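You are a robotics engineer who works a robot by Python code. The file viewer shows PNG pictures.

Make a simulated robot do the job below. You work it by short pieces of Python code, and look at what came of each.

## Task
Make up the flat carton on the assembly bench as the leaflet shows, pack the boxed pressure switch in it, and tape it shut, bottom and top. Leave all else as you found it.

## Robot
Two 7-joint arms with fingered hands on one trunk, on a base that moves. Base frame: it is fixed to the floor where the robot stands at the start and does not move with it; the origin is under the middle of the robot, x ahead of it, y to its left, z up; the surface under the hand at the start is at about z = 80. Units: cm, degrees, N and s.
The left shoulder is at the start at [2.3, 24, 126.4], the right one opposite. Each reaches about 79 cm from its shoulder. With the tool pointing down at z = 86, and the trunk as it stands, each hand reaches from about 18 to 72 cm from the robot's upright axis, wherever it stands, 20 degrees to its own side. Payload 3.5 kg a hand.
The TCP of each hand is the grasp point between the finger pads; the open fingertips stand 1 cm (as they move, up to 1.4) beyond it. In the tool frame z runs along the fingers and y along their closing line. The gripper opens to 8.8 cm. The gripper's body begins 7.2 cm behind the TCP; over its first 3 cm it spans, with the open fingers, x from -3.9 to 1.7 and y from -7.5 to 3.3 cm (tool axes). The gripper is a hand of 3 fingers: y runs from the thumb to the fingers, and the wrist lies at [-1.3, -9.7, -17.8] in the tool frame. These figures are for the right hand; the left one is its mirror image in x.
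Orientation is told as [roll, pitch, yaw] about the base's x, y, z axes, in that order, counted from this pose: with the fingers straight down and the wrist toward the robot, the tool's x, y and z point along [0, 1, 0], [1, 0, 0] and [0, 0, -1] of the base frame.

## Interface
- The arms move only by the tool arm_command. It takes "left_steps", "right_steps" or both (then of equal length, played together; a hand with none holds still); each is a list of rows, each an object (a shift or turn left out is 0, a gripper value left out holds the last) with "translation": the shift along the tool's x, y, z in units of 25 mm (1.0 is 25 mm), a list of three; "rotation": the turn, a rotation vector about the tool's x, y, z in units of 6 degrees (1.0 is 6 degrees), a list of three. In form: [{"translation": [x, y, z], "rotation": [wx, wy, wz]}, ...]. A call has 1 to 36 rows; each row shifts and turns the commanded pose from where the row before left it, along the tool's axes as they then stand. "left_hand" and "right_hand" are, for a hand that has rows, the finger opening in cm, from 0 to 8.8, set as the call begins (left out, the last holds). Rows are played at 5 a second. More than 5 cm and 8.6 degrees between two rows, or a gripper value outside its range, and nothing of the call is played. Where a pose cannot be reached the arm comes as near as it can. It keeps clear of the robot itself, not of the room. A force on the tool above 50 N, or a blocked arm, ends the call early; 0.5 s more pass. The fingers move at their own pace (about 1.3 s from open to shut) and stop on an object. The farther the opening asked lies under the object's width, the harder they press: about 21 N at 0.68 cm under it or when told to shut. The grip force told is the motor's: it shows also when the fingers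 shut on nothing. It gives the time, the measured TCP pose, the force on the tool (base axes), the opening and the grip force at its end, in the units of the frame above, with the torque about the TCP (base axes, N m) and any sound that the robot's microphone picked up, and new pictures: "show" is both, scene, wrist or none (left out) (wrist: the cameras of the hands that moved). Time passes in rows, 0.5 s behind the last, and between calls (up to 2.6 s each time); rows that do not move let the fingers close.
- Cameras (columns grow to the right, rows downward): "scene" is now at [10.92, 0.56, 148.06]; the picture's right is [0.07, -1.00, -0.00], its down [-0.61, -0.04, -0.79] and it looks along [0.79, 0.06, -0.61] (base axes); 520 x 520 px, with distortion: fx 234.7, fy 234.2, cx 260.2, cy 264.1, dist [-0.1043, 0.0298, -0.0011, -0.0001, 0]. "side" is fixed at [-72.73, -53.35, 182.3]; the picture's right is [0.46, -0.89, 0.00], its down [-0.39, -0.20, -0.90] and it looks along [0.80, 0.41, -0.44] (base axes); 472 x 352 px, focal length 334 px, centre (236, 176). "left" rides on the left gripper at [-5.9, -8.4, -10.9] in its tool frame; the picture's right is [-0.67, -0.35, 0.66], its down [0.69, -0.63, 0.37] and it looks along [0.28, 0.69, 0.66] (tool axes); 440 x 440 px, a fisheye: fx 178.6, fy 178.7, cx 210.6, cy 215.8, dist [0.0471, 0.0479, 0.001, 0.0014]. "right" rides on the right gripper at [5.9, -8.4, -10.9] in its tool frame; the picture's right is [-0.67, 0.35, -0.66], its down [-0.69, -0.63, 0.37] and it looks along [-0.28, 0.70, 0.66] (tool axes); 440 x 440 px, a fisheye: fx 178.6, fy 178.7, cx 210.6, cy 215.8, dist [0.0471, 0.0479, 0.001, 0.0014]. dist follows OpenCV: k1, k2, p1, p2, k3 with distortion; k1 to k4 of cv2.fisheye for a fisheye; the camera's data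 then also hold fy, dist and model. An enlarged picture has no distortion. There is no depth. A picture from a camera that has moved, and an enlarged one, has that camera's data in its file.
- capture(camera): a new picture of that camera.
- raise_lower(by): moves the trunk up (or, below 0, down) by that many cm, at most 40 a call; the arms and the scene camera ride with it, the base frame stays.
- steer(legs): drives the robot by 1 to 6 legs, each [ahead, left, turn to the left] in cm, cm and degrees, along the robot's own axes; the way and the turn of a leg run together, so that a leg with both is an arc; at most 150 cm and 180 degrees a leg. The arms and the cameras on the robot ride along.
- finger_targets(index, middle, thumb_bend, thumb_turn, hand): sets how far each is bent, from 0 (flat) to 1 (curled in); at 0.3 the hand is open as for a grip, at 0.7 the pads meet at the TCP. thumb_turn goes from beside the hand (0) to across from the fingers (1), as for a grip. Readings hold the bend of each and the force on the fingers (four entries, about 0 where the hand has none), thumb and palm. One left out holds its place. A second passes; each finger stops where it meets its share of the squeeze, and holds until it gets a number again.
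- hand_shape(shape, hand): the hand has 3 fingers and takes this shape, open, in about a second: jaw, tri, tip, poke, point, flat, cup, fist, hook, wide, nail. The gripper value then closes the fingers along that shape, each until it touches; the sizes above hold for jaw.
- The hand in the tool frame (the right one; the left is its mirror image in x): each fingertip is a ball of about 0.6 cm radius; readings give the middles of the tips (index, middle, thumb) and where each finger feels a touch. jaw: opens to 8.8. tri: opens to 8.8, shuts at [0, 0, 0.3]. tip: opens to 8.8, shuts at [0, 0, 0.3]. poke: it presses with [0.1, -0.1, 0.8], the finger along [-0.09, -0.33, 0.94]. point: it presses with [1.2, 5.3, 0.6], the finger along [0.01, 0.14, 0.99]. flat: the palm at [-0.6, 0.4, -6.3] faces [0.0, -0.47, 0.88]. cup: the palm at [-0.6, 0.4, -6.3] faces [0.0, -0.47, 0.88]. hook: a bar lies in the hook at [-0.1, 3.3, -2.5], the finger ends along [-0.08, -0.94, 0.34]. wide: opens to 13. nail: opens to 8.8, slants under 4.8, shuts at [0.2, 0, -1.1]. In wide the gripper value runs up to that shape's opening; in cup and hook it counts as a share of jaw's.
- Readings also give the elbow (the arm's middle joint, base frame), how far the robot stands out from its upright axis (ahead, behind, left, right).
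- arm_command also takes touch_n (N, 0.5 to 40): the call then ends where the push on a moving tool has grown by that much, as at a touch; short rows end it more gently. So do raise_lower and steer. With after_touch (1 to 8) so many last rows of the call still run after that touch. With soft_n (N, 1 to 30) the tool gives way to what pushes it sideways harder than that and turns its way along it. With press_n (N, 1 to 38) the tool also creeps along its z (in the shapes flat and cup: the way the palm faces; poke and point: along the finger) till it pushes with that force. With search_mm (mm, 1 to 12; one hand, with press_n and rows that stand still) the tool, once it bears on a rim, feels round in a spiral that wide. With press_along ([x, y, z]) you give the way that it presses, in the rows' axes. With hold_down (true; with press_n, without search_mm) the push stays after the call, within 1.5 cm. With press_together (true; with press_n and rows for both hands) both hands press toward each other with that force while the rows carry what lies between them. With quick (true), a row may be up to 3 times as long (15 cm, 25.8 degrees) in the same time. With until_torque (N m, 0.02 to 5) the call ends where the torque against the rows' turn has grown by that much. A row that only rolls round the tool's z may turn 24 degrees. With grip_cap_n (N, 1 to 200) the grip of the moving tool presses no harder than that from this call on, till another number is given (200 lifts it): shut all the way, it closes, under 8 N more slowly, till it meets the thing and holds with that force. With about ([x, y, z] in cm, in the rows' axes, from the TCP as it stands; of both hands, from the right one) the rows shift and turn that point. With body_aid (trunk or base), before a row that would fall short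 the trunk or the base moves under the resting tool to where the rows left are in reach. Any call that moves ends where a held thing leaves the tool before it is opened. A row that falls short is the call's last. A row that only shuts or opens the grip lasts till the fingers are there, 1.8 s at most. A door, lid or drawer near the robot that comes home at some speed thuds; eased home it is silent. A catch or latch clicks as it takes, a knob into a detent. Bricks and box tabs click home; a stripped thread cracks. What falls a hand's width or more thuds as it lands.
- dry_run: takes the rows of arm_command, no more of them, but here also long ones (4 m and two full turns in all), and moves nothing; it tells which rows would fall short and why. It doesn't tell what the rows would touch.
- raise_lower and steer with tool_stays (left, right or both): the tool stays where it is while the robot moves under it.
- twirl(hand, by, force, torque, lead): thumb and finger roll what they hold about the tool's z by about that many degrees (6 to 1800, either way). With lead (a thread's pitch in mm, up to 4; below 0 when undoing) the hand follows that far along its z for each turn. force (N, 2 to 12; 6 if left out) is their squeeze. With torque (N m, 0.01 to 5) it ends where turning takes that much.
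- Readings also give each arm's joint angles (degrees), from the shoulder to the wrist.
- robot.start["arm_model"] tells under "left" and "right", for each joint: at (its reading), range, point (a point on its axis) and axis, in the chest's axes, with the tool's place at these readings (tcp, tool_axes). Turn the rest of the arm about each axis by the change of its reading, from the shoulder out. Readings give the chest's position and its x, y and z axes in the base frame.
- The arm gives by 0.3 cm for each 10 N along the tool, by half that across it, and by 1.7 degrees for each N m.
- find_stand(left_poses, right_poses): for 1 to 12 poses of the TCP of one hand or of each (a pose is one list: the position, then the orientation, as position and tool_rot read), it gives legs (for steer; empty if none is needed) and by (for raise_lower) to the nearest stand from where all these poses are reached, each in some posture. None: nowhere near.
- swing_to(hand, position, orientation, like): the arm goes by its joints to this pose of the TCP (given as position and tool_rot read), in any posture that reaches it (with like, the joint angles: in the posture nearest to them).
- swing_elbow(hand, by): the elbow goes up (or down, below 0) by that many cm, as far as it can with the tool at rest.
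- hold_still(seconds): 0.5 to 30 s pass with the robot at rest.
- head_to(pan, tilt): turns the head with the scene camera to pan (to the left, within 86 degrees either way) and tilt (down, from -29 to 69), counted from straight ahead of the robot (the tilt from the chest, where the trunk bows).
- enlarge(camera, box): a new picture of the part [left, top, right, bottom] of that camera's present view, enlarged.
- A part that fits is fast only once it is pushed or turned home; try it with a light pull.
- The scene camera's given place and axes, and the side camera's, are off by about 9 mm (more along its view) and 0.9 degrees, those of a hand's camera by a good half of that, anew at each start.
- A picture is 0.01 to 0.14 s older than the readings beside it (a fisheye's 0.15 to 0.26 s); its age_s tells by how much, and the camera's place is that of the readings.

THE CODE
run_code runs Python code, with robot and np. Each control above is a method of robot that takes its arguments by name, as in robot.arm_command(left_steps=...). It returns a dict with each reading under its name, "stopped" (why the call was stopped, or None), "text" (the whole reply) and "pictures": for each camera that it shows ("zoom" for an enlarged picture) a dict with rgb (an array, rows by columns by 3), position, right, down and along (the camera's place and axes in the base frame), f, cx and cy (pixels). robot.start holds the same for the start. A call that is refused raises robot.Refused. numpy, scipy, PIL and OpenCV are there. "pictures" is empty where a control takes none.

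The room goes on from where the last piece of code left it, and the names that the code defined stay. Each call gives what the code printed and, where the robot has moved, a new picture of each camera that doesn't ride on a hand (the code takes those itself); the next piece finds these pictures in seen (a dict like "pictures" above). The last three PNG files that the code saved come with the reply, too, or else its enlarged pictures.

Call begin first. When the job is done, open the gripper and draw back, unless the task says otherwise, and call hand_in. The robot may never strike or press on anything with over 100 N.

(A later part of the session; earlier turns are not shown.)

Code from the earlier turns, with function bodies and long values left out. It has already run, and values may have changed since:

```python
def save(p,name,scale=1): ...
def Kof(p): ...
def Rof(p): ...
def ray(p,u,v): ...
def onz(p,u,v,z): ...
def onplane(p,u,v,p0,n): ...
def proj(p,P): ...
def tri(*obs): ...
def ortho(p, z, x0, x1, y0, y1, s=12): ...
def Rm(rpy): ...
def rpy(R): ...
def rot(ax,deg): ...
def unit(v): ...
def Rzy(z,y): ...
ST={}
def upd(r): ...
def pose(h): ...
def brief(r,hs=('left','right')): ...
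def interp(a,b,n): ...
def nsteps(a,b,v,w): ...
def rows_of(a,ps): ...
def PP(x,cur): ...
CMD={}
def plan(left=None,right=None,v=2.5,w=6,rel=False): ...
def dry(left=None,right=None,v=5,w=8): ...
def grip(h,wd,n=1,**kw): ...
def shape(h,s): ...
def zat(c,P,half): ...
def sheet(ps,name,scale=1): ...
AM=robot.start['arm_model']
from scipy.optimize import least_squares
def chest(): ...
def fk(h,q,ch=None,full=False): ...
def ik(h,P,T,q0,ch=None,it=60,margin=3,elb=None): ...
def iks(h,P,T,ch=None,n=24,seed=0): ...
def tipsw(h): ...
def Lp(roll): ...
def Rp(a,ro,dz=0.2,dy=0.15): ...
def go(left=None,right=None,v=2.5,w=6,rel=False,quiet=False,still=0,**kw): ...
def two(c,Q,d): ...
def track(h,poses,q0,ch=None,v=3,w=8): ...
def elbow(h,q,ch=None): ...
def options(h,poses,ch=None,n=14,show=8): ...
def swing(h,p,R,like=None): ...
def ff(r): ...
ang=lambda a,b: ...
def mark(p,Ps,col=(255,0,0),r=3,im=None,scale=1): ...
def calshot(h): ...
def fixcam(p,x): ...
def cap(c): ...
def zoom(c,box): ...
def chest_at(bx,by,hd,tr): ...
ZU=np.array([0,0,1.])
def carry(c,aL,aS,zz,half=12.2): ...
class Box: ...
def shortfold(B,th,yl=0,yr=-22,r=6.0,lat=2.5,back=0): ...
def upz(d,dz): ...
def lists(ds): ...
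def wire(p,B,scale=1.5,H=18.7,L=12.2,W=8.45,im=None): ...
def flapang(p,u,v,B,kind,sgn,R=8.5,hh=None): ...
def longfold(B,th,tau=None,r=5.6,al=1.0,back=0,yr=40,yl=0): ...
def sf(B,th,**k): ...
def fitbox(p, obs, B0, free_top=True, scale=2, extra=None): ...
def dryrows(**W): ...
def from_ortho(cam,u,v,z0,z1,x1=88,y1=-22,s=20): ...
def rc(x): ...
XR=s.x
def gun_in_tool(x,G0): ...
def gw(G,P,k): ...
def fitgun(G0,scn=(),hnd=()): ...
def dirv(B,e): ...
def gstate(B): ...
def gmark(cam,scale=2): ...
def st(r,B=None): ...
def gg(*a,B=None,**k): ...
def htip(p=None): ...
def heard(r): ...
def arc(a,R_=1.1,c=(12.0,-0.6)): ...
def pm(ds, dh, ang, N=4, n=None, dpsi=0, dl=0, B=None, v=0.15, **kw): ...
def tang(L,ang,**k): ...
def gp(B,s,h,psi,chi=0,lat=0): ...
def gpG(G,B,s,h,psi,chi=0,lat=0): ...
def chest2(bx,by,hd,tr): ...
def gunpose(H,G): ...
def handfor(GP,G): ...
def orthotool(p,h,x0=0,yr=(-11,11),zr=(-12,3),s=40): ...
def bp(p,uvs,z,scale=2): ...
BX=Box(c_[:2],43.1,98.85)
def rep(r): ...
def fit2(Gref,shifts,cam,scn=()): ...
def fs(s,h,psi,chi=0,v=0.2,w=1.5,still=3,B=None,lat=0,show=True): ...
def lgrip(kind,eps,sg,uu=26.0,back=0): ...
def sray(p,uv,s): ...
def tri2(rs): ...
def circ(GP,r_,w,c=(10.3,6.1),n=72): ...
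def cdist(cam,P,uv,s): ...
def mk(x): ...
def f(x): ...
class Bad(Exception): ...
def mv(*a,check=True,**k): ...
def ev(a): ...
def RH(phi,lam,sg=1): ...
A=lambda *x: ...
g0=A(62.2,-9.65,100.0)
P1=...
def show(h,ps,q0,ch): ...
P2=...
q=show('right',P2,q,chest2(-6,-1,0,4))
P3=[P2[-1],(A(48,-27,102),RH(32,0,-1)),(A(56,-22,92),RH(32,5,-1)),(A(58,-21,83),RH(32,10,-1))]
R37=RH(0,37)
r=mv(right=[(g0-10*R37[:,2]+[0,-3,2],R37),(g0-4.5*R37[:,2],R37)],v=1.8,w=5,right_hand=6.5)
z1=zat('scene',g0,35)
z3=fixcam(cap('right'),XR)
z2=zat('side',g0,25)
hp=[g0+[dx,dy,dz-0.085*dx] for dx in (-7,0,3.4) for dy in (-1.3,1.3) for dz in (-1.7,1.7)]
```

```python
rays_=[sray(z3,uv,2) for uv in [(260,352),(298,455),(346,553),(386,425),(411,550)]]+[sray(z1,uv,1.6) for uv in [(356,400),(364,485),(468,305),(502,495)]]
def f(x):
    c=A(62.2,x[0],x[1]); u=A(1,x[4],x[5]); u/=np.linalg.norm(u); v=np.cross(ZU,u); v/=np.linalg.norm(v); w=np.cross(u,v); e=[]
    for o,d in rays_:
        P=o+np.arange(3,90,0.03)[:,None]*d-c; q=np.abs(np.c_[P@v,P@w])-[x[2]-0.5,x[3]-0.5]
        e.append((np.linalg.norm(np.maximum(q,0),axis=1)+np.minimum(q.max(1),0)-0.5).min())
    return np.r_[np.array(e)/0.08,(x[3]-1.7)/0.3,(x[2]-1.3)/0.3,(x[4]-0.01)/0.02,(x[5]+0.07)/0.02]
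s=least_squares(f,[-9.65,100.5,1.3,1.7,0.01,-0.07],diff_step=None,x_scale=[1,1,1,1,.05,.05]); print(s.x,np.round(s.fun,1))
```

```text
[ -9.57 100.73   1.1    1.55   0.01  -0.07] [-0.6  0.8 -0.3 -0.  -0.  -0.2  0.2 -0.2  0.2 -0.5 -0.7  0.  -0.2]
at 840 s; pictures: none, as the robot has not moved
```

```python
g0=A(61.9,-9.57,100.75); tp=g0-0.15*R37[:,2]
r=mv(right=[(tp,R37)],v=0.8,right_hand=5.5)
r=upd(robot.arm_command(right_steps=[{}]*7,right_hand=0)); rep(r)
assert 1.2<r['right_gripper_width']<3
knob=A(46.3,-7.2,0)
def spin(a): return (knob*[1,1,0]+rot('z',a)@(tp-knob)+[0,0,0.5],RH(a,38))
r=mv(right=[(tp+[0,0,0.5],RH(0,38)),spin(-10),spin(-20),spin(-30)],v=0.8,w=3); rep(r); brief(r)
z1=zat('scene',BX.P(-5,0,4),75); z3=fixcam(cap('right'),XR)
sheet([z1,z3],'a.png',1.8)
```

```text
w 1.33 [13.3, 7.2, 0.0, 0.0, 20.5, 0.0] tips [[0.47, 1.2, 0.4], [-0.93, 1.18, 0.22], [0.03, -1.68, 0.14]] touch [[0.57, 0.9, 0.37], [-0.91, 0.73, 0.26], [-0.03, -1.35, 0.2]] F [0.9, -0.8, 0.3] [61.94, -9.65, 100.71]
w 1.34 [14.6, 7.6, 0.0, 0.1, 21.3, 0.0] tips [[0.09, 1.19, 0.27], [-0.86, 1.1, 0.28], [0.03, -1.68, 0.14]] touch [[0.13, 0.87, 0.32], [-0.85, 0.82, 0.26], [-0.14, -1.42, 0.25]] F [-0.5, -0.2, 0.8] [58.4, -16.99, 101.31]
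L [43.    1.85 99.5 ] [  0.  -18.1 -95.1] F [-1.8  2.  10.8] M [0.   0.06 0.05] w 0.01 g 21.0 elb [ 25.  37. 115.]
R [ 58.4  -16.99 101.31] [-38.1  -0.1  60.3] F [-0.5 -0.2  0.8] M [-0.01  0.    0.08] w 1.34 g 20.8 elb [ 24. -40. 113.]
  > left_touch: [[-0.47, -0.21, 0.04], -, -]
  > right_touch: [[0.13, 0.87, 0.32], [-0.85, 0.82, 0.26], [-0.14, -1.42, 0.25]]
at 847 s; pictures: scene, side, a.png
```

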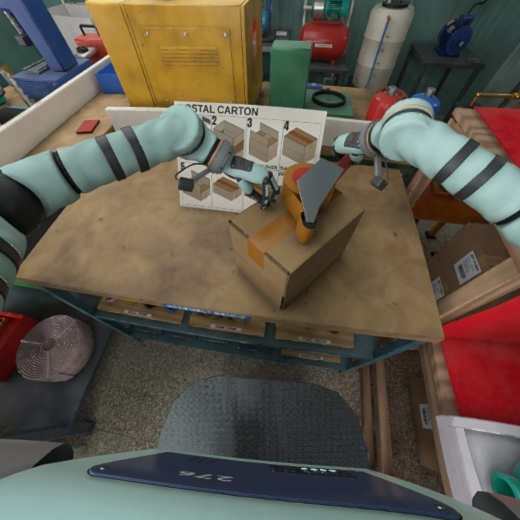

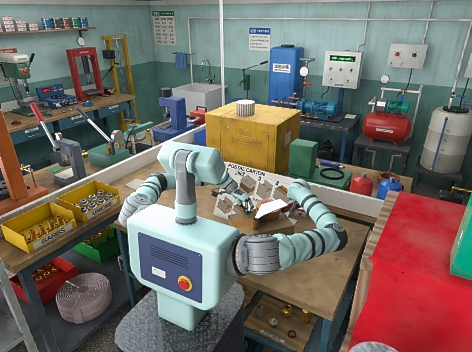

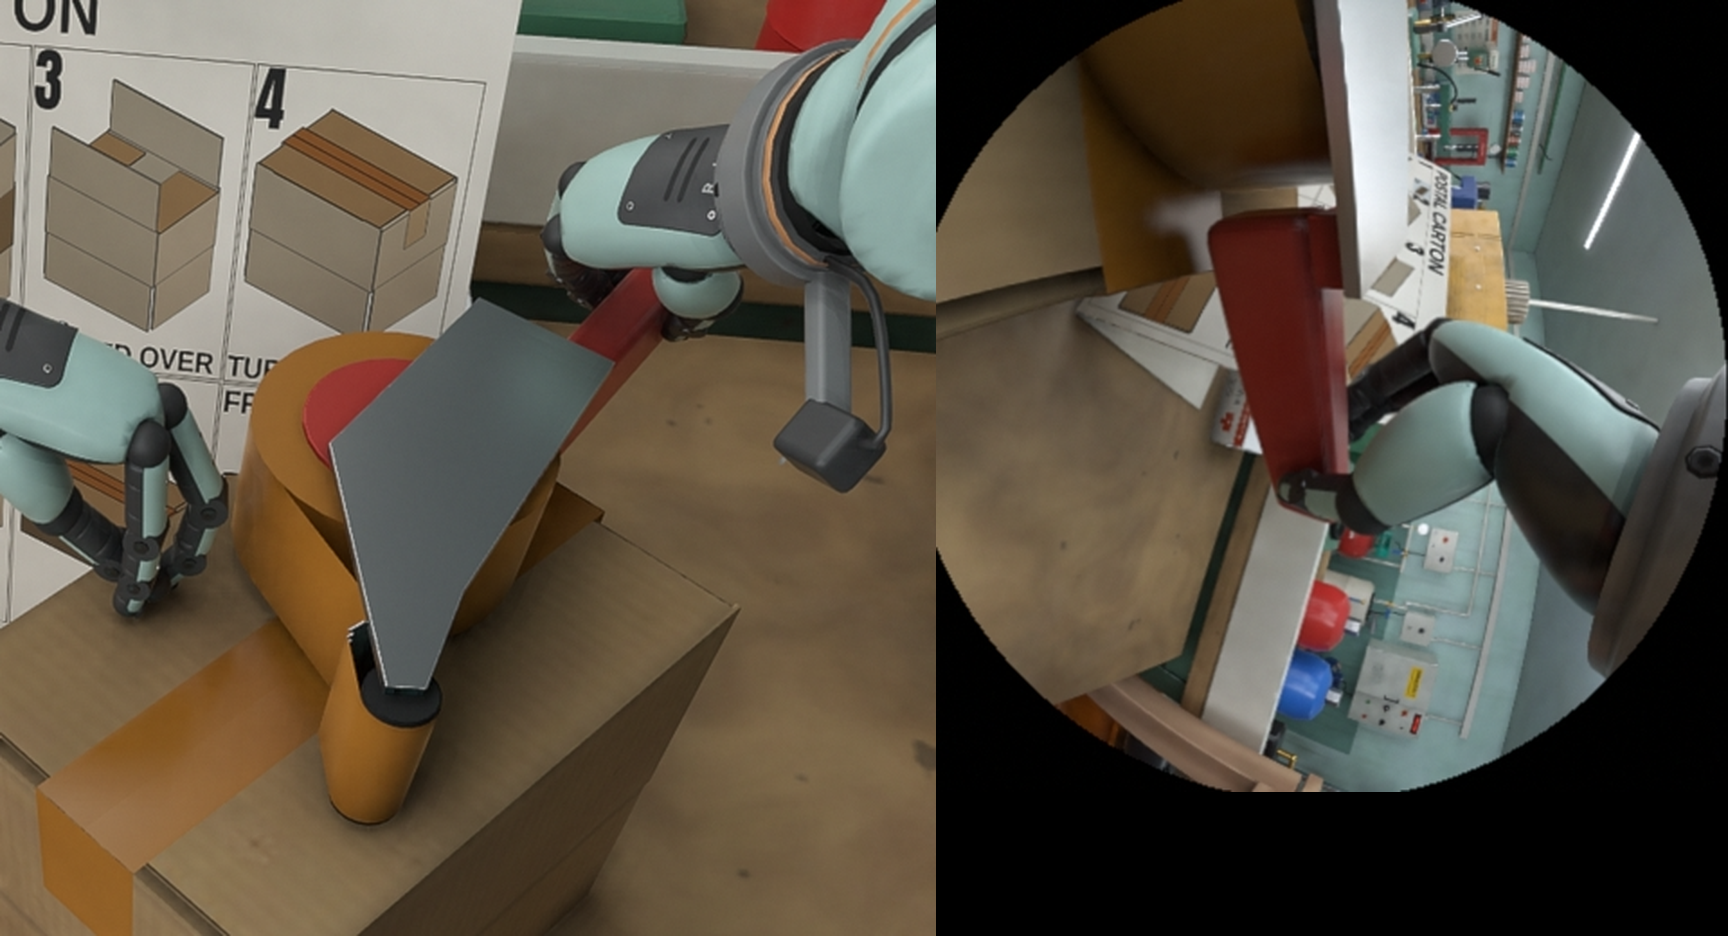

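```python
ph=pose('right')[0].copy(); e_=ev(-30)
def LP(d,z,lam): return (np.r_[(ph+d*e_)[:2],z],RH(-30,lam))
r=mv(right=[LP(-0.4,105.8,48),LP(-1.5,110.3,58)],v=1.0,w=2.5); rep(r)
r=mv(right=[LP(-3,114.3,67),LP(-4.9,117.8,76)],v=1.0,w=2.5); rep(r)
z1=zat('scene',BX.P(-3,-3,10),95); z2=zat('side',BX.P(-3,-3,10),45)
sheet([z1,z2],'a.png',1.8)
```

```text
w 1.32 [14.8, 8.9, 0.0, 0.0, 22.4, 0.0] tips [[0.04, 1.14, 0.29], [-1.0, 1.33, 0.33], [-0.4, -1.75, 0.21]] touch [[0.05, 0.8, 0.3], [-1.03, 0.91, 0.34], [-0.45, -1.41, 0.25]] F [1.2, -0.9, -1.7] [57.04, -16.23, 110.5]
w 1.42 [15.3, 8.1, 0.1, 0.0, 22.1, 0.1] tips [[0.04, 1.14, 0.29], [-0.82, 1.25, 0.3], [-0.11, -1.78, 0.18]] touch [[0.07, 0.8, 0.26], [-0.84, 0.91, 0.35], [-0.02, -1.39, 0.16]] F [0.0, 0.2, -2.5] [54.21, -14.4, 117.67]
at 852 s; pictures: scene, side, a.png
```

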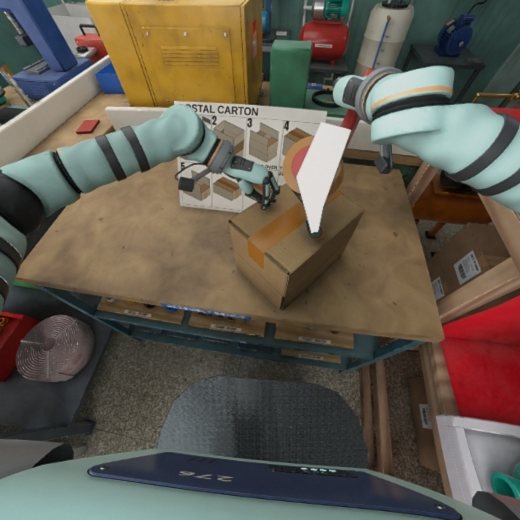

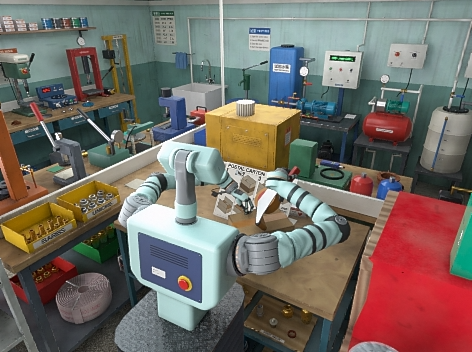

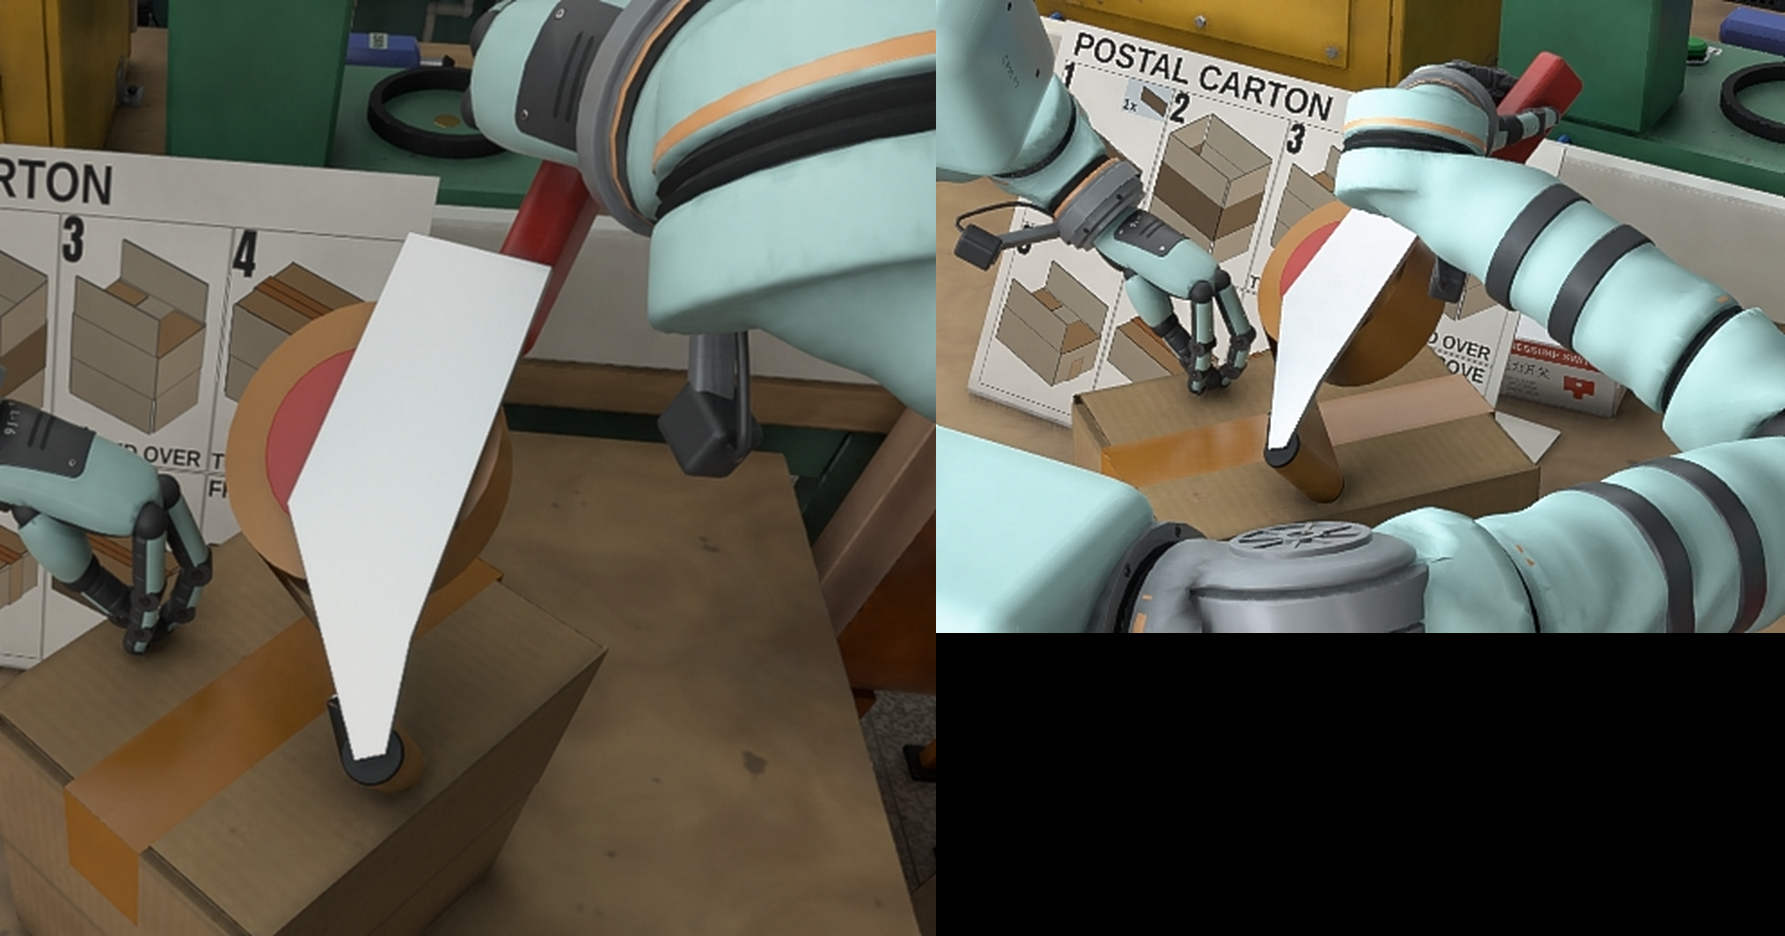

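```python
r=mv(right=[LP(-7.4,121.9,87),LP(-10.4,124.3,90),LP(-11.5,126,90),LP(-11.5,128.5,90)],v=0.7,w=2.5); rep(r)
z1=zat('scene',BX.P(-8,-3,14),105); z2=zat('side',BX.P(-8,-3,14),45)
sheet([z1,z2],'a.png',1.8)
```

```text
w 1.17 [11.4, 9.0, 0.0, 0.1, 20.0, 0.0] tips [[0.81, 0.99, 0.37], [-0.95, 1.29, 0.37], [0.23, -1.69, 0.22]] touch [[0.8, 0.74, 0.39], [-1.02, 0.92, 0.25], [0.23, -1.32, 0.28]] F [0.2, 0.3, -3.5] [48.37, -11.28, 128.61]
at 857 s; pictures: scene, side, a.png
```

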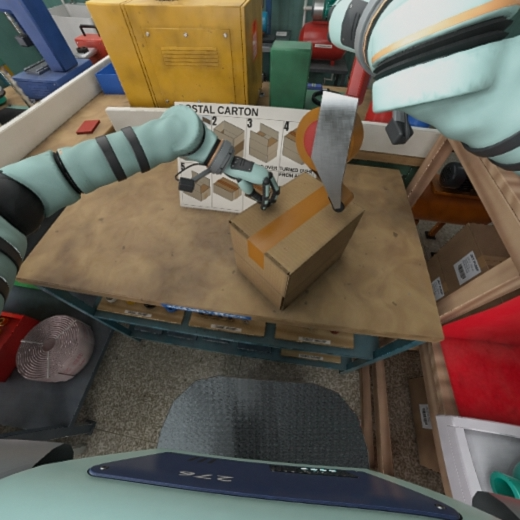

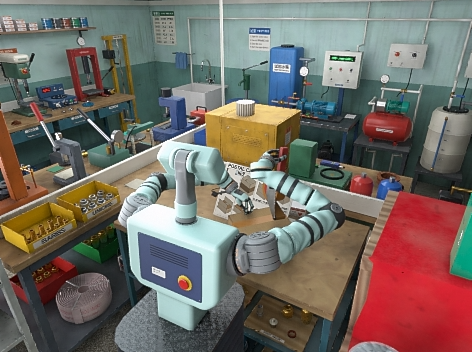

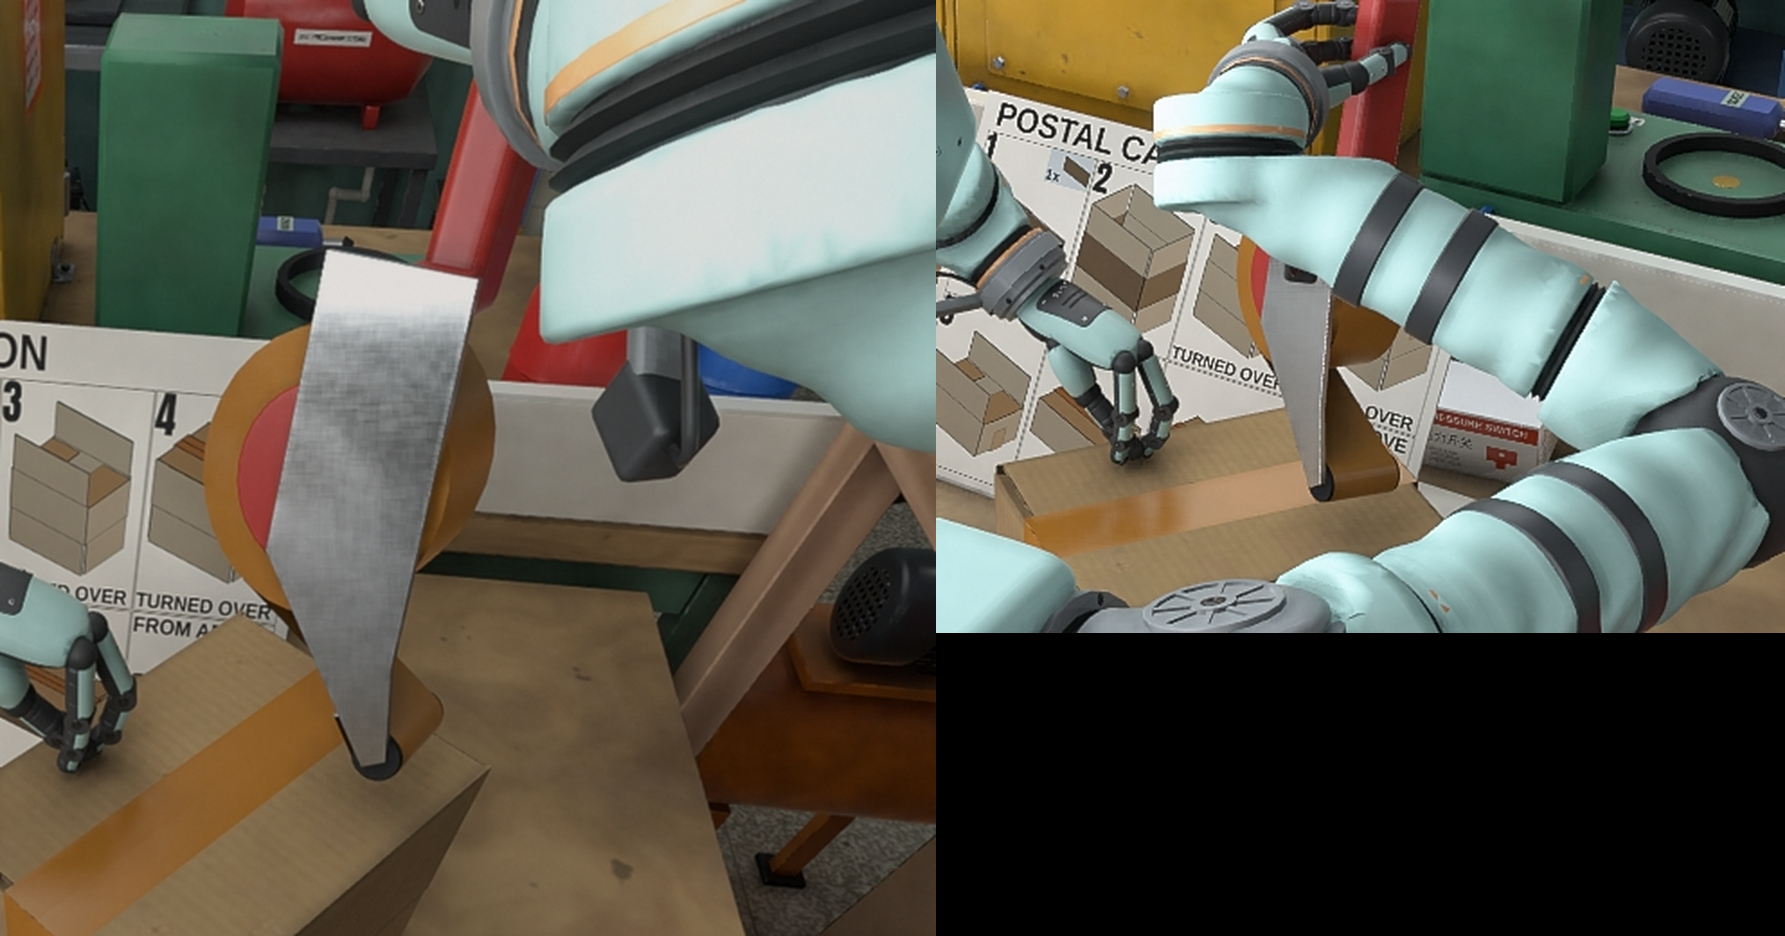

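```python
pl,Rl=pose('left')
r=mv(left=[(pl+[0,1,4],Rl),(A(42,18,108),Rm([0,-25,-70]))],right=[LP(-11.5,130,90),(A(50,-33,129),RH(-30,88))],v=1.5,w=4); rep(r)
r=mv(right=[(A(50,-33,113),RH(-30,80))],v=1.5,w=4); brief(r)
r=upd(robot.raise_lower(by=10,tool_stays='both')); CMD.clear(); brief(r); print(r['trunk travel left (down, up)'],r['right_joint angles'])
dry(right=P2[1:],v=5,w=8)
z1=zat('scene',A(50,-33,100),75); z2=zat('side',A(50,-33,100),45)
sheet([z1,z2],'a.png',1.8)
```

```text
w 1.28 [11.8, 9.1, 0.1, 0.0, 20.3, 0.0] tips [[0.63, 1.0, 0.41], [-0.95, 1.19, 0.24], [-0.03, -1.79, 0.22]] touch [[0.68, 0.66, 0.18], [-1.03, 0.87, 0.28], [0.01, -1.42, 0.25]] F [-0.7, -0.2, -4.1] [50.03, -32.98, 128.91]
L [ 41.78  18.05 107.67] [  0.1 -24.8 -69.9] F [-0.3  0.   0.4] M [-0.01  0.    0.  ] w 0.01 g 20.8 elb [ 13.  49. 120.]
R [ 49.92 -32.98 112.98] [-79.6  -0.1  59.8] F [-0.5 -0.2 -3.6] M [ 0.   -0.05 -0.01] w 1.28 g 21.2 elb [  9. -53. 117.]
  > right_touch: [[0.58, 0.69, 0.3], [-0.86, 0.88, 0.33], [0.02, -1.34, 0.35]]
L [ 41.86  18.   107.68] [  0.1 -24.8 -69.9] F [-0.1  0.3 -0.1] M [ 0.   -0.03  0.03] w 0.01 g 20.9 elb [ 12.  48. 124.]
R [ 49.91 -32.93 112.8 ] [-79.6   0.   59.8] F [-1.   0.1 -3.7] M [-0.1   0.02 -0.01] w 1.28 g 21.2 elb [  8. -51. 119.]
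  > right_touch: [[0.11, 0.76, 0.25], [-0.84, 0.84, 0.32], [0.08, -1.37, 0.29]]
[-36.0, 9.5] [32.2, 67.6, -39.9, 112.3, 3.2, -43.5, 9.5]
every row is in reach
right fingertips at the last pose, as now bent (base frame): [[37.8, -34.9, 106.9], [36.9, -35.5, 106.9], [36.2, -32.5, 106.9]]
at 867 s; pictures: scene, side, a.png
```

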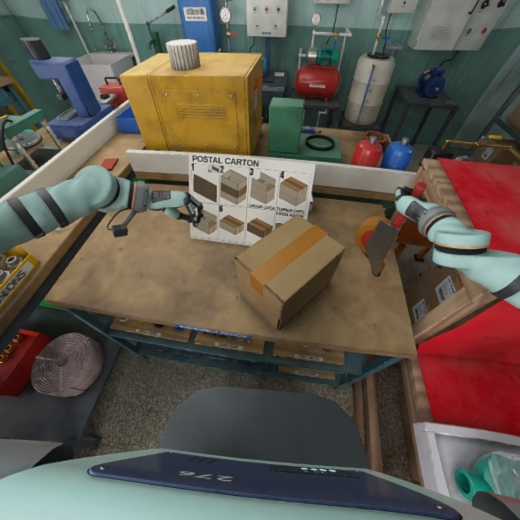

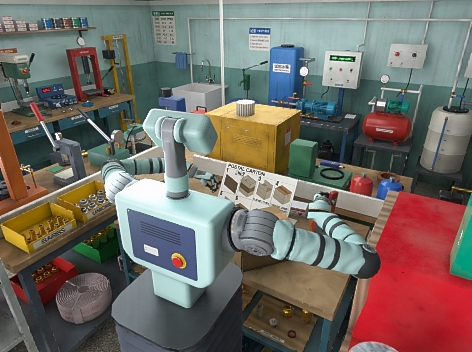

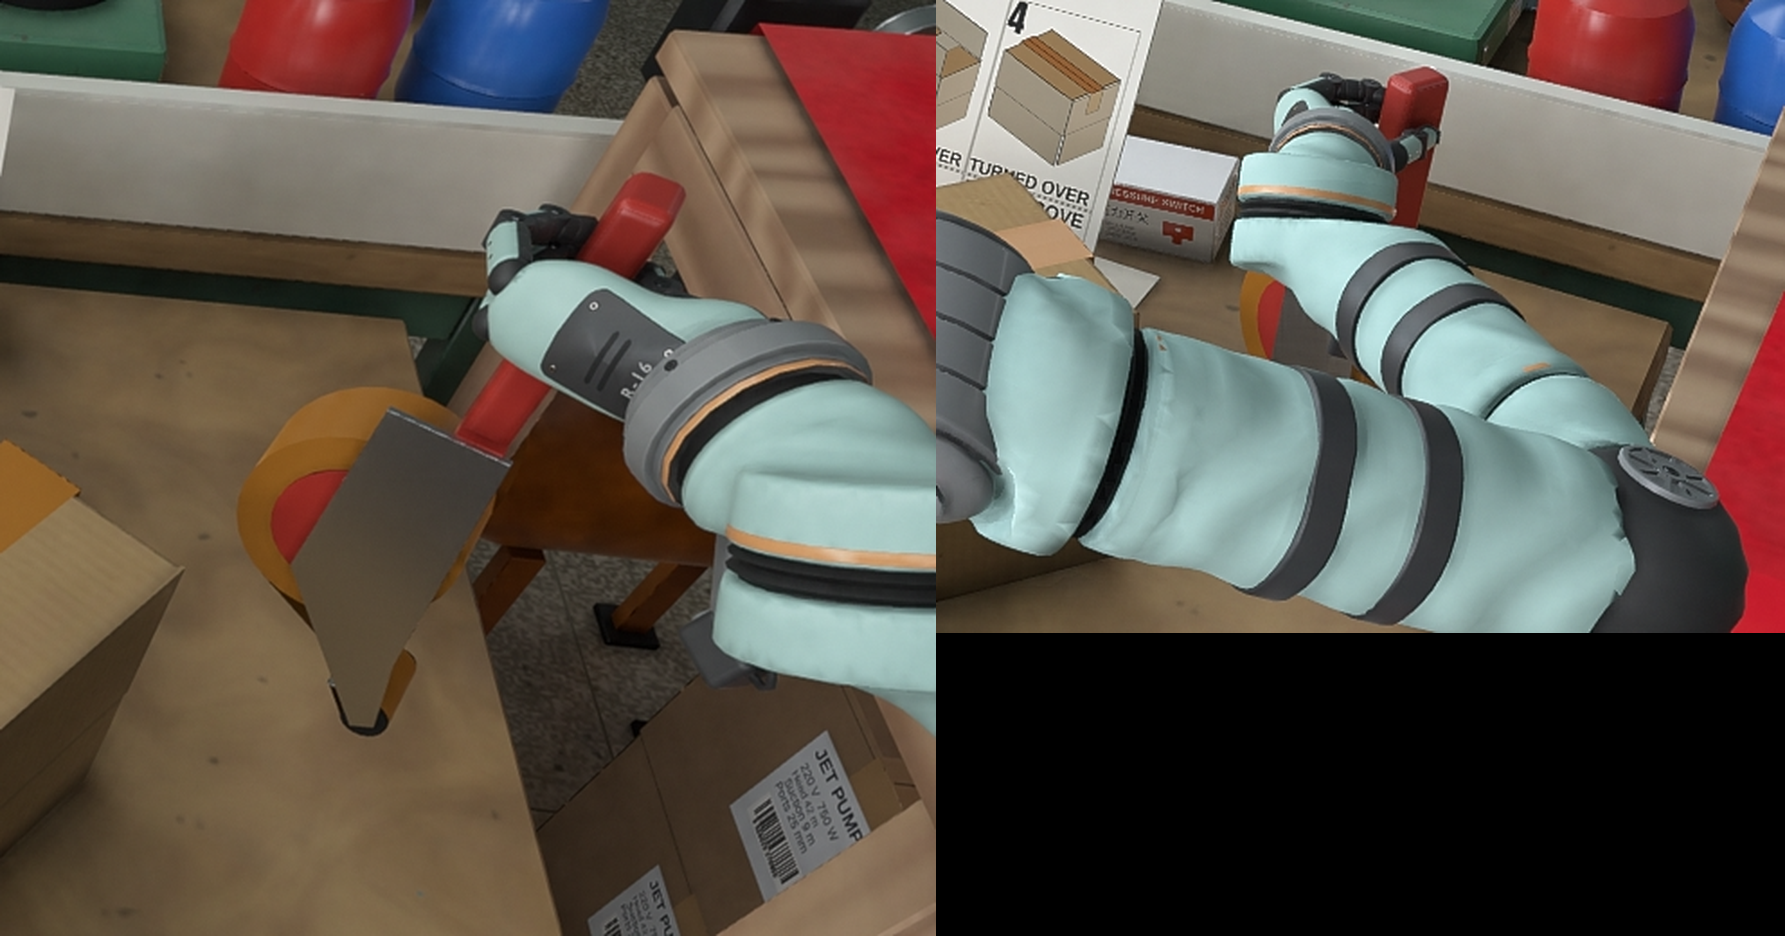

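```python
pc=A(48,-33,111)
for lam in (50,20,0):
    r=mv(right=[(pc,RH(-30,lam))],v=1,w=4); rep(r)
    assert r['right_gripper_width']>0.8
z3=fixcam(cap('right'),XR); z2=zat('side',A(48,-33,103),35)
sheet([z3,z2],'a.png',1.8)
```

```text
w 1.23 [13.9, 8.6, 0.0, 0.1, 20.6, 0.1] tips [[0.12, 1.04, 0.3], [-0.97, 1.16, 0.26], [-0.26, -1.78, 0.25]] touch [[-0.05, 0.75, 0.29], [-0.8, 0.75, 0.34], [-0.13, -1.36, 0.3]] F [0.0, 0.6, -3.7] [48.02, -33.01, 111.21]
w 1.1 [12.7, 7.7, 0.1, 0.0, 20.2, 0.0] tips [[0.7, 1.16, 0.37], [-1.11, 1.2, 0.34], [0.08, -1.61, 0.27]] touch [[0.75, 0.93, 0.36], [-1.18, 0.94, 0.24], [0.07, -1.33, 0.35]] F [-0.4, 0.3, -4.3] [47.97, -32.97, 111.01]
w 1.16 [14.4, 7.2, 0.1, 0.0, 21.3, 0.0] tips [[0.35, 1.24, 0.39], [-0.84, 0.99, 0.21], [0.49, -1.68, 0.32]] touch [[0.52, 0.99, 0.4], [-0.96, 0.7, 0.17], [0.33, -1.35, 0.33]] F [0.4, 0.1, -3.9] [48.13, -33.11, 110.98]
at 873 s; pictures: scene, side, a.png
```

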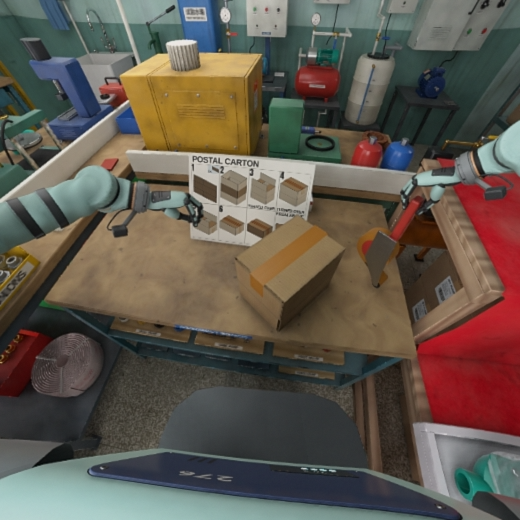

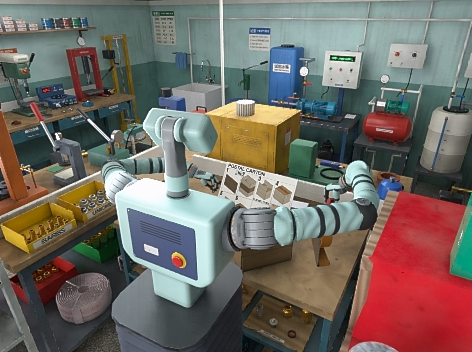

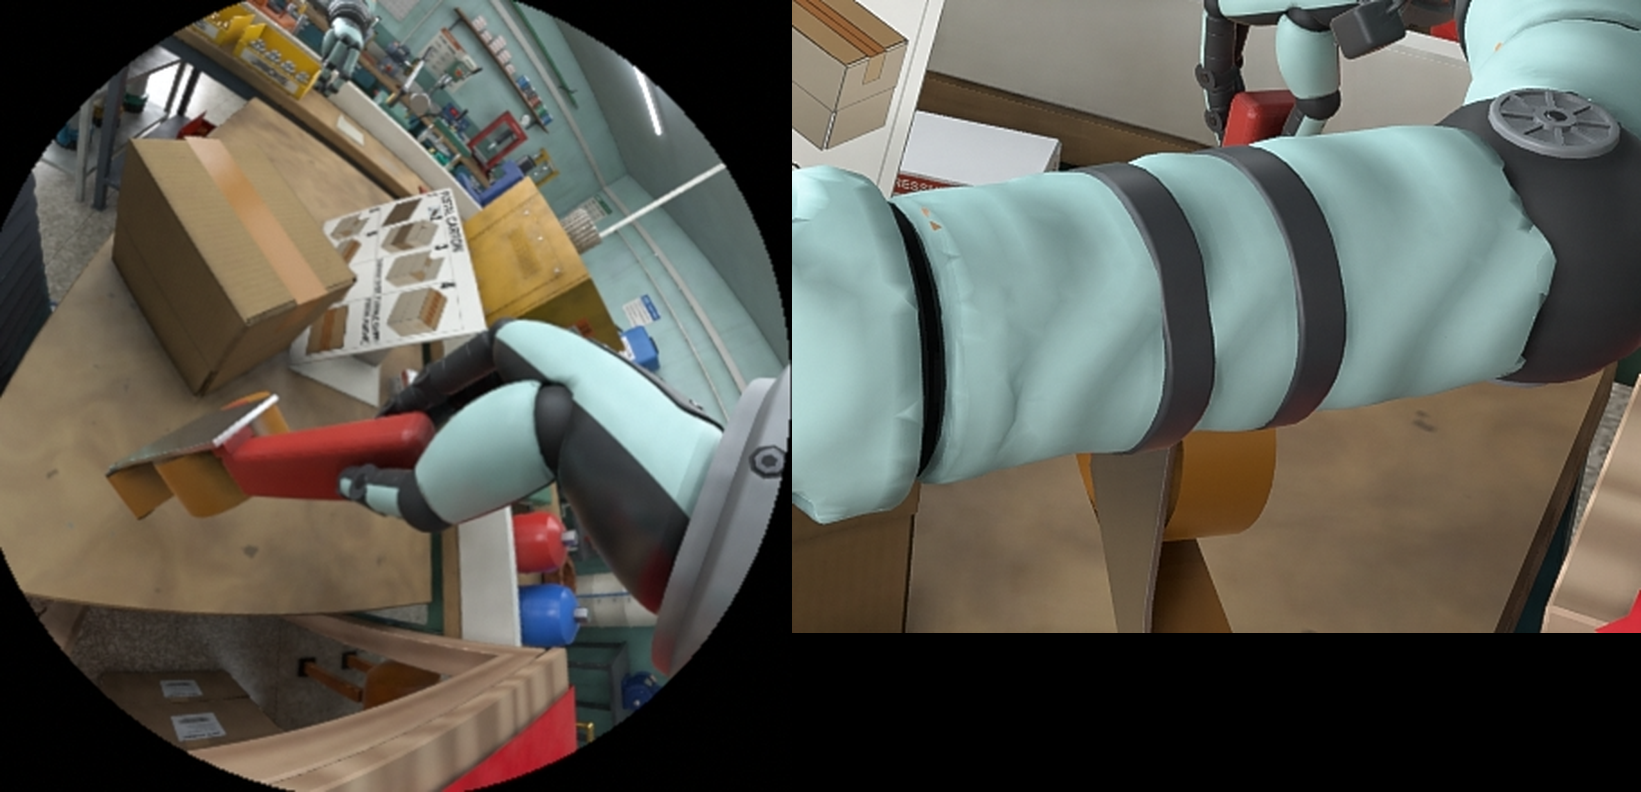

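```python
r=mv(right=[(pc,RH(-90,0)),(pc,RH(32,0,-1))],v=1,w=5); rep(r); print(r['right_joint angles'])
r=mv(right=[(A(42,-33.5,110),RH(32,15,-1)),(A(37,-34.5,109),RH(32,0,-1))],v=1,w=3); rep(r); print(r['right_joint angles'],r['right_elbow'])
z3=fixcam(cap('right'),XR); z2=zat('side',A(37,-34,93),45); z1=zat('scene',A(37,-34,88),55)
sheet([z1,z3],'a.png',1.8); sheet([z2],'b.png',1.8)
```

```text
w 1.15 [13.2, 7.0, 0.0, 0.0, 19.9, 0.1] tips [[0.54, 1.15, 0.35], [-0.9, 1.14, 0.32], [0.06, -1.68, 0.3]] touch [[0.5, 0.86, 0.48], [-1.0, 0.73, 0.34], [-0.03, -1.48, 0.31]] F [0.6, -0.6, -3.9] [47.88, -32.99, 111.03]
[91.5, 62.6, -91.6, 90.5, 98.7, -104.3, 140.9]
w 1.21 [15.4, 5.2, 0.1, 0.0, 20.6, 0.0] tips [[0.54, 1.15, 0.35], [-0.87, 1.02, 0.28], [0.14, -1.8, 0.31]] touch [[0.58, 0.79, 0.26], [-0.88, 0.65, 0.33], [0.12, -1.4, 0.29]] F [-0.7, -0.4, -4.0] [37.04, -34.54, 108.86]
[89.3, 77.8, -94.9, 119.4, 95.1, -106.6, 156.1] [13.25, -48.06, 136.38]
at 881 s; pictures: scene, side, a.png, b.png
```

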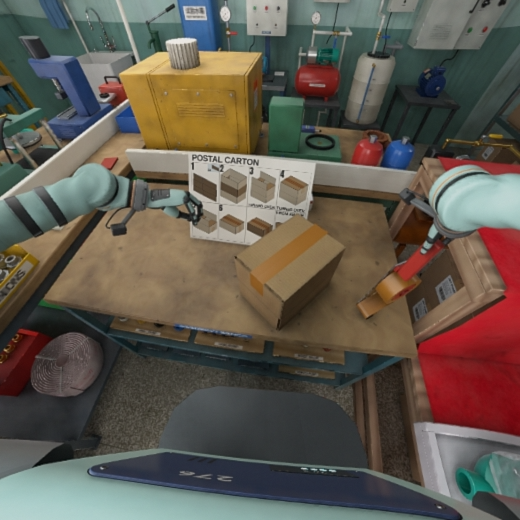

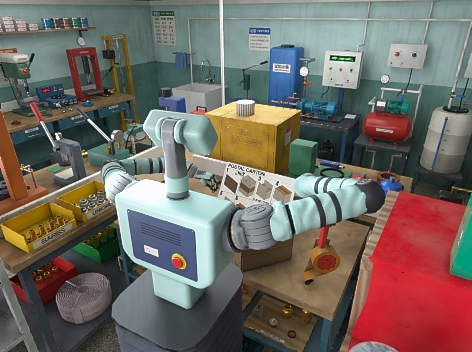

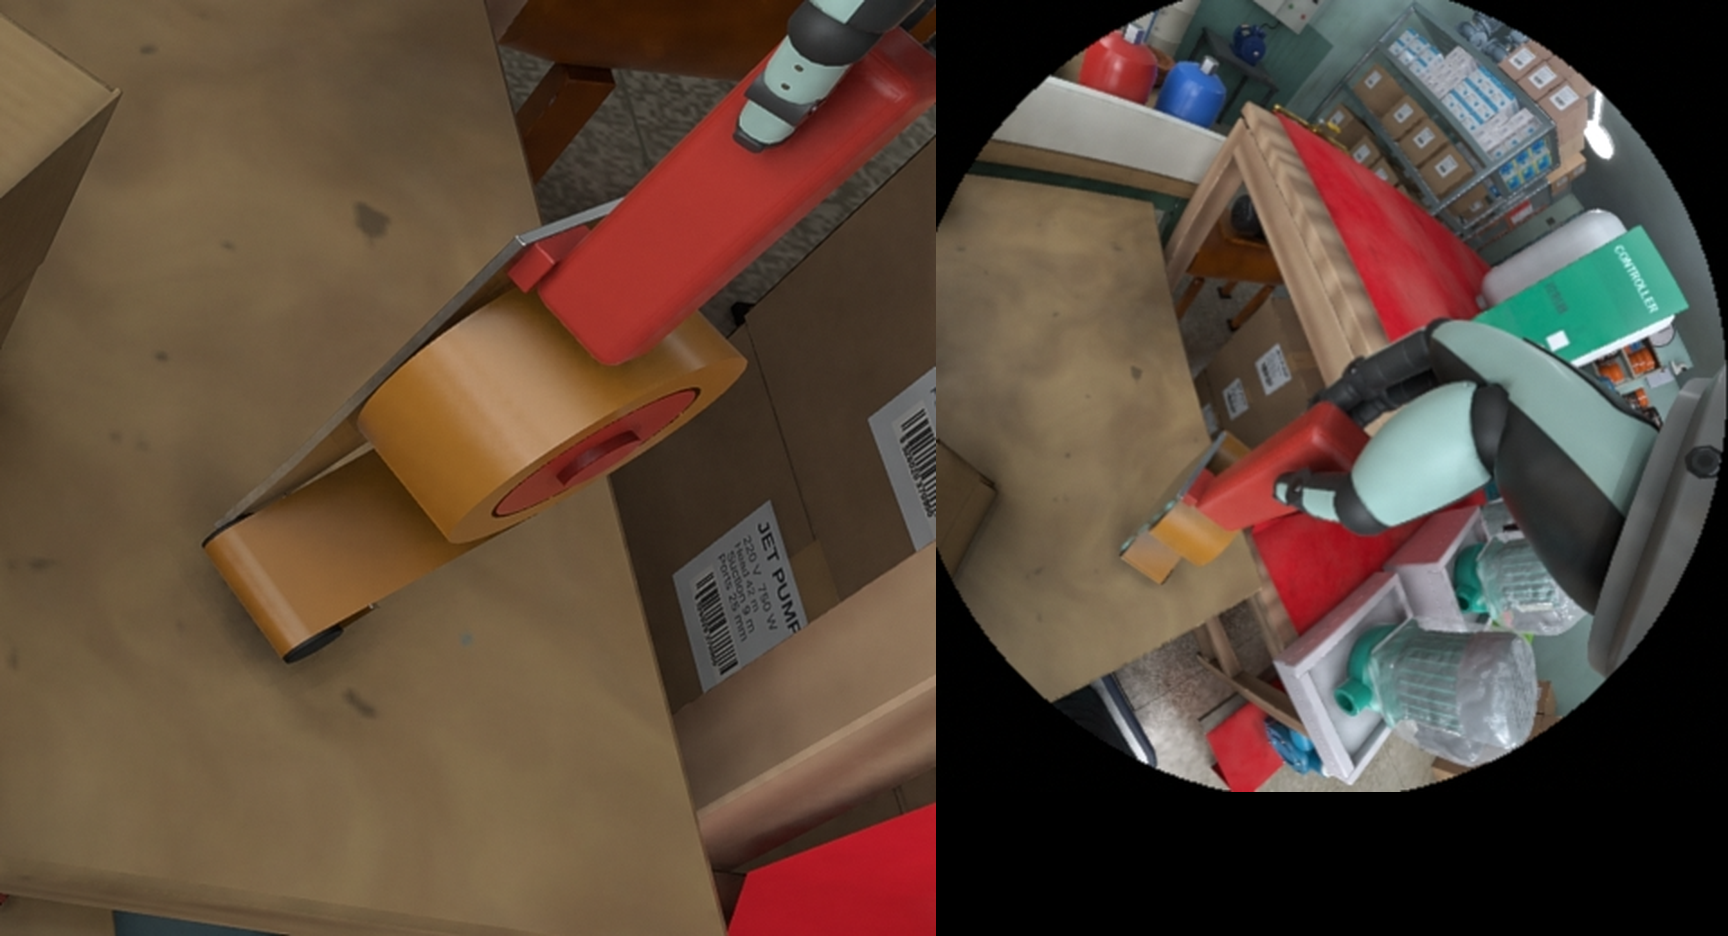

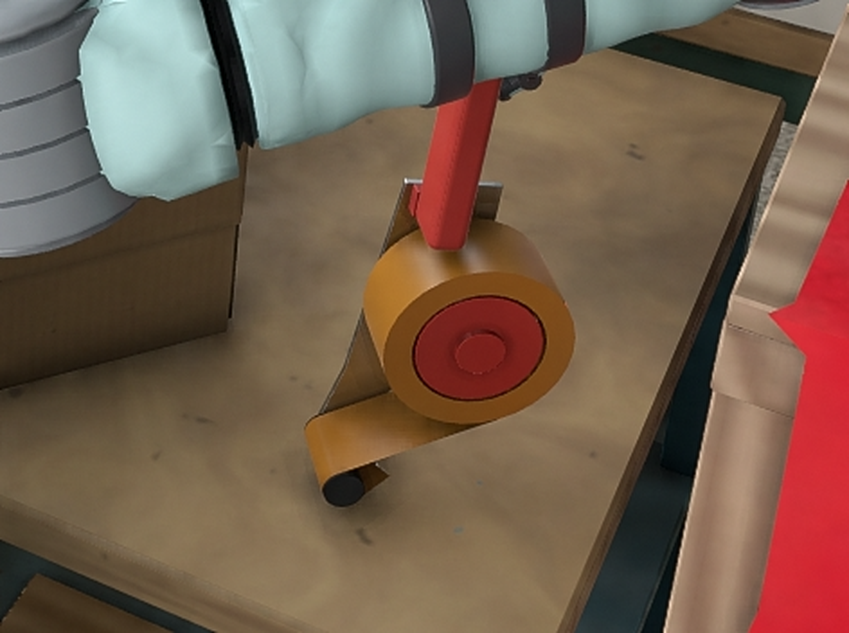

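```python
za=zat('right',A(35,-29,83),22)
sheet([za],'a.png',2)
Ra,e=tri2([sray(z1,(313,643),1.8),sray(z2,(342,488),1.8)]); print('roller -w end',Ra,e)
Ka,e=tri2([sray(z1,(598,462),1.8),sray(z2,(480,353),1.8)]); print('knob',Ka,e)
Pa,e=tri2([sray(z1,(518,238),1.8),sray(z2,(406,182),1.8)]); print('plate',Pa,e)
p_=pose('right')[0]
for X in (Ra,Ka,Pa): print(np.round([(X-p_)@ev(32),(X-p_)@ev(-58),(X-p_)[2]],2))
r=upd(robot.hold_still(seconds=0.6)); print(r['right_force'],np.array(r['right_moment'])@ev(-58))
```

```text
roller -w end [ 32.63 -30.91  82.14] [0.61, 0.61]
knob [ 35.42 -37.07  92.39] [0.68, 0.68]
plate [ 38.48 -31.32 100.34] [0.47, 0.47]
[ -1.81  -5.42 -26.72]
[ -2.71   1.28 -16.47]
[ 2.93 -1.97 -8.52]
[0.4, 0.1, -3.6] 0.005299192642332049
at 881 s; pictures: scene, side, a.png
```

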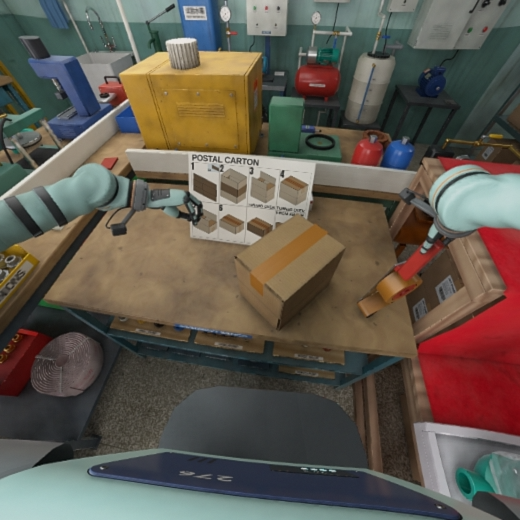

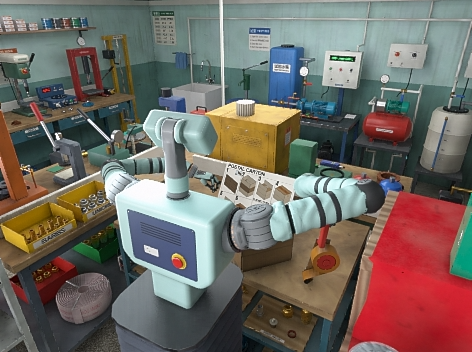

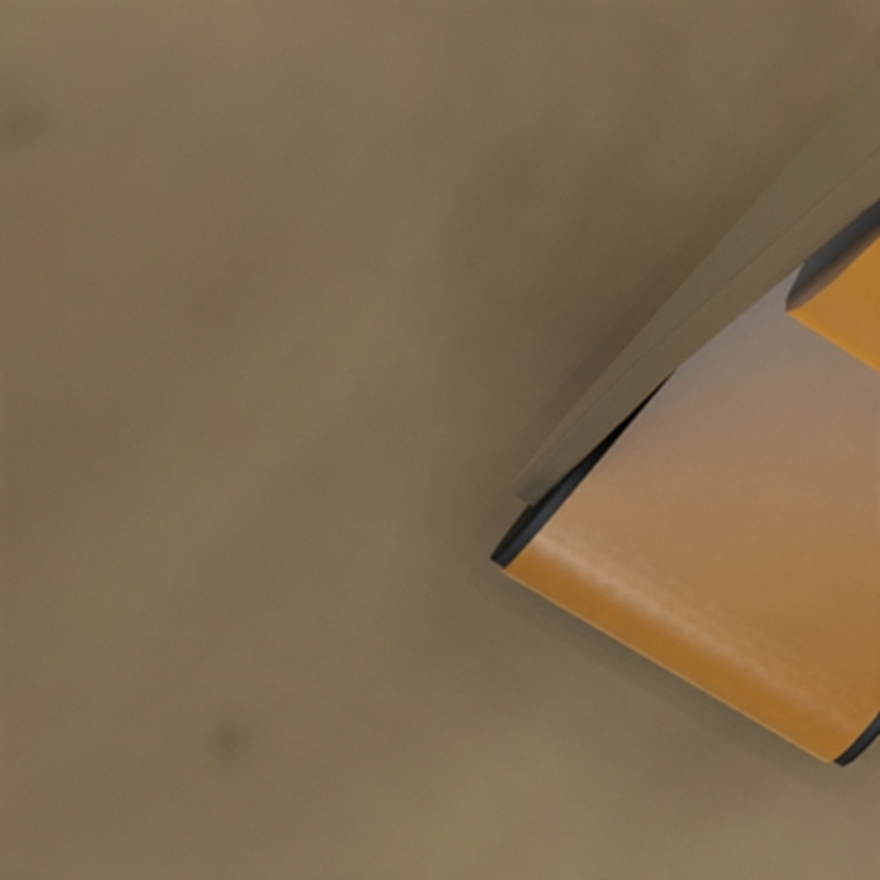

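```python
RHl=RH(32,0,-1); S0=A(38.5,-37.5,0); e_=ev(32)
r=mv(right=[(S0+[0,0,108.8],RHl)],v=0.5,w=3,still=5); F0=r['right_mean force'][2]; print(F0)
def step(d,z,still=3,v=0.35,lam=0):
    r=mv(right=[(S0+d*e_+[0,0,z],RH(32,lam,-1))],v=v,w=2,still=still,rel=True,check=False); F=np.array(r['right_mean force']); ld=F[2]-F0
    print(round(d,1),round(z,2),'at',np.round(pose('right')[0],2),'load',round(ld,1),'Fe',round(F@e_,1),r['right_gripper_width']); return ld
z=108.4
while z>106.3:
    ld=step(0,z)
    if ld>0.7: break
    z-=0.1
zc=z
```

```text
-4.27
0 108.4 at [ 38.6  -37.43 108.41] load -0.2 Fe -0.0 1.22
0 108.3 at [ 38.65 -37.5  108.32] load 0.1 Fe -0.1 1.22
0 108.2 at [ 38.53 -37.61 108.27] load 0.1 Fe -0.2 1.22
0 108.1 at [ 38.49 -37.42 108.26] load 0.1 Fe 0.1 1.21
0 108.0 at [ 38.6  -37.49 107.94] load 0.1 Fe -0.2 1.21
0 107.9 at [ 38.56 -37.65 107.93] load 0.3 Fe 0.3 1.17
0 107.8 at [ 38.58 -37.44 107.94] load 0.2 Fe -0.3 1.17
0 107.7 at [ 38.65 -37.47 107.7 ] load -0.2 Fe 0.1 1.24
0 107.6 at [ 38.56 -37.39 107.67] load 0.5 Fe 0.0 1.24
0 107.5 at [ 38.62 -37.51 107.57] load 1.3 Fe 0.0 1.24
at 893 s; pictures: scene, side
```

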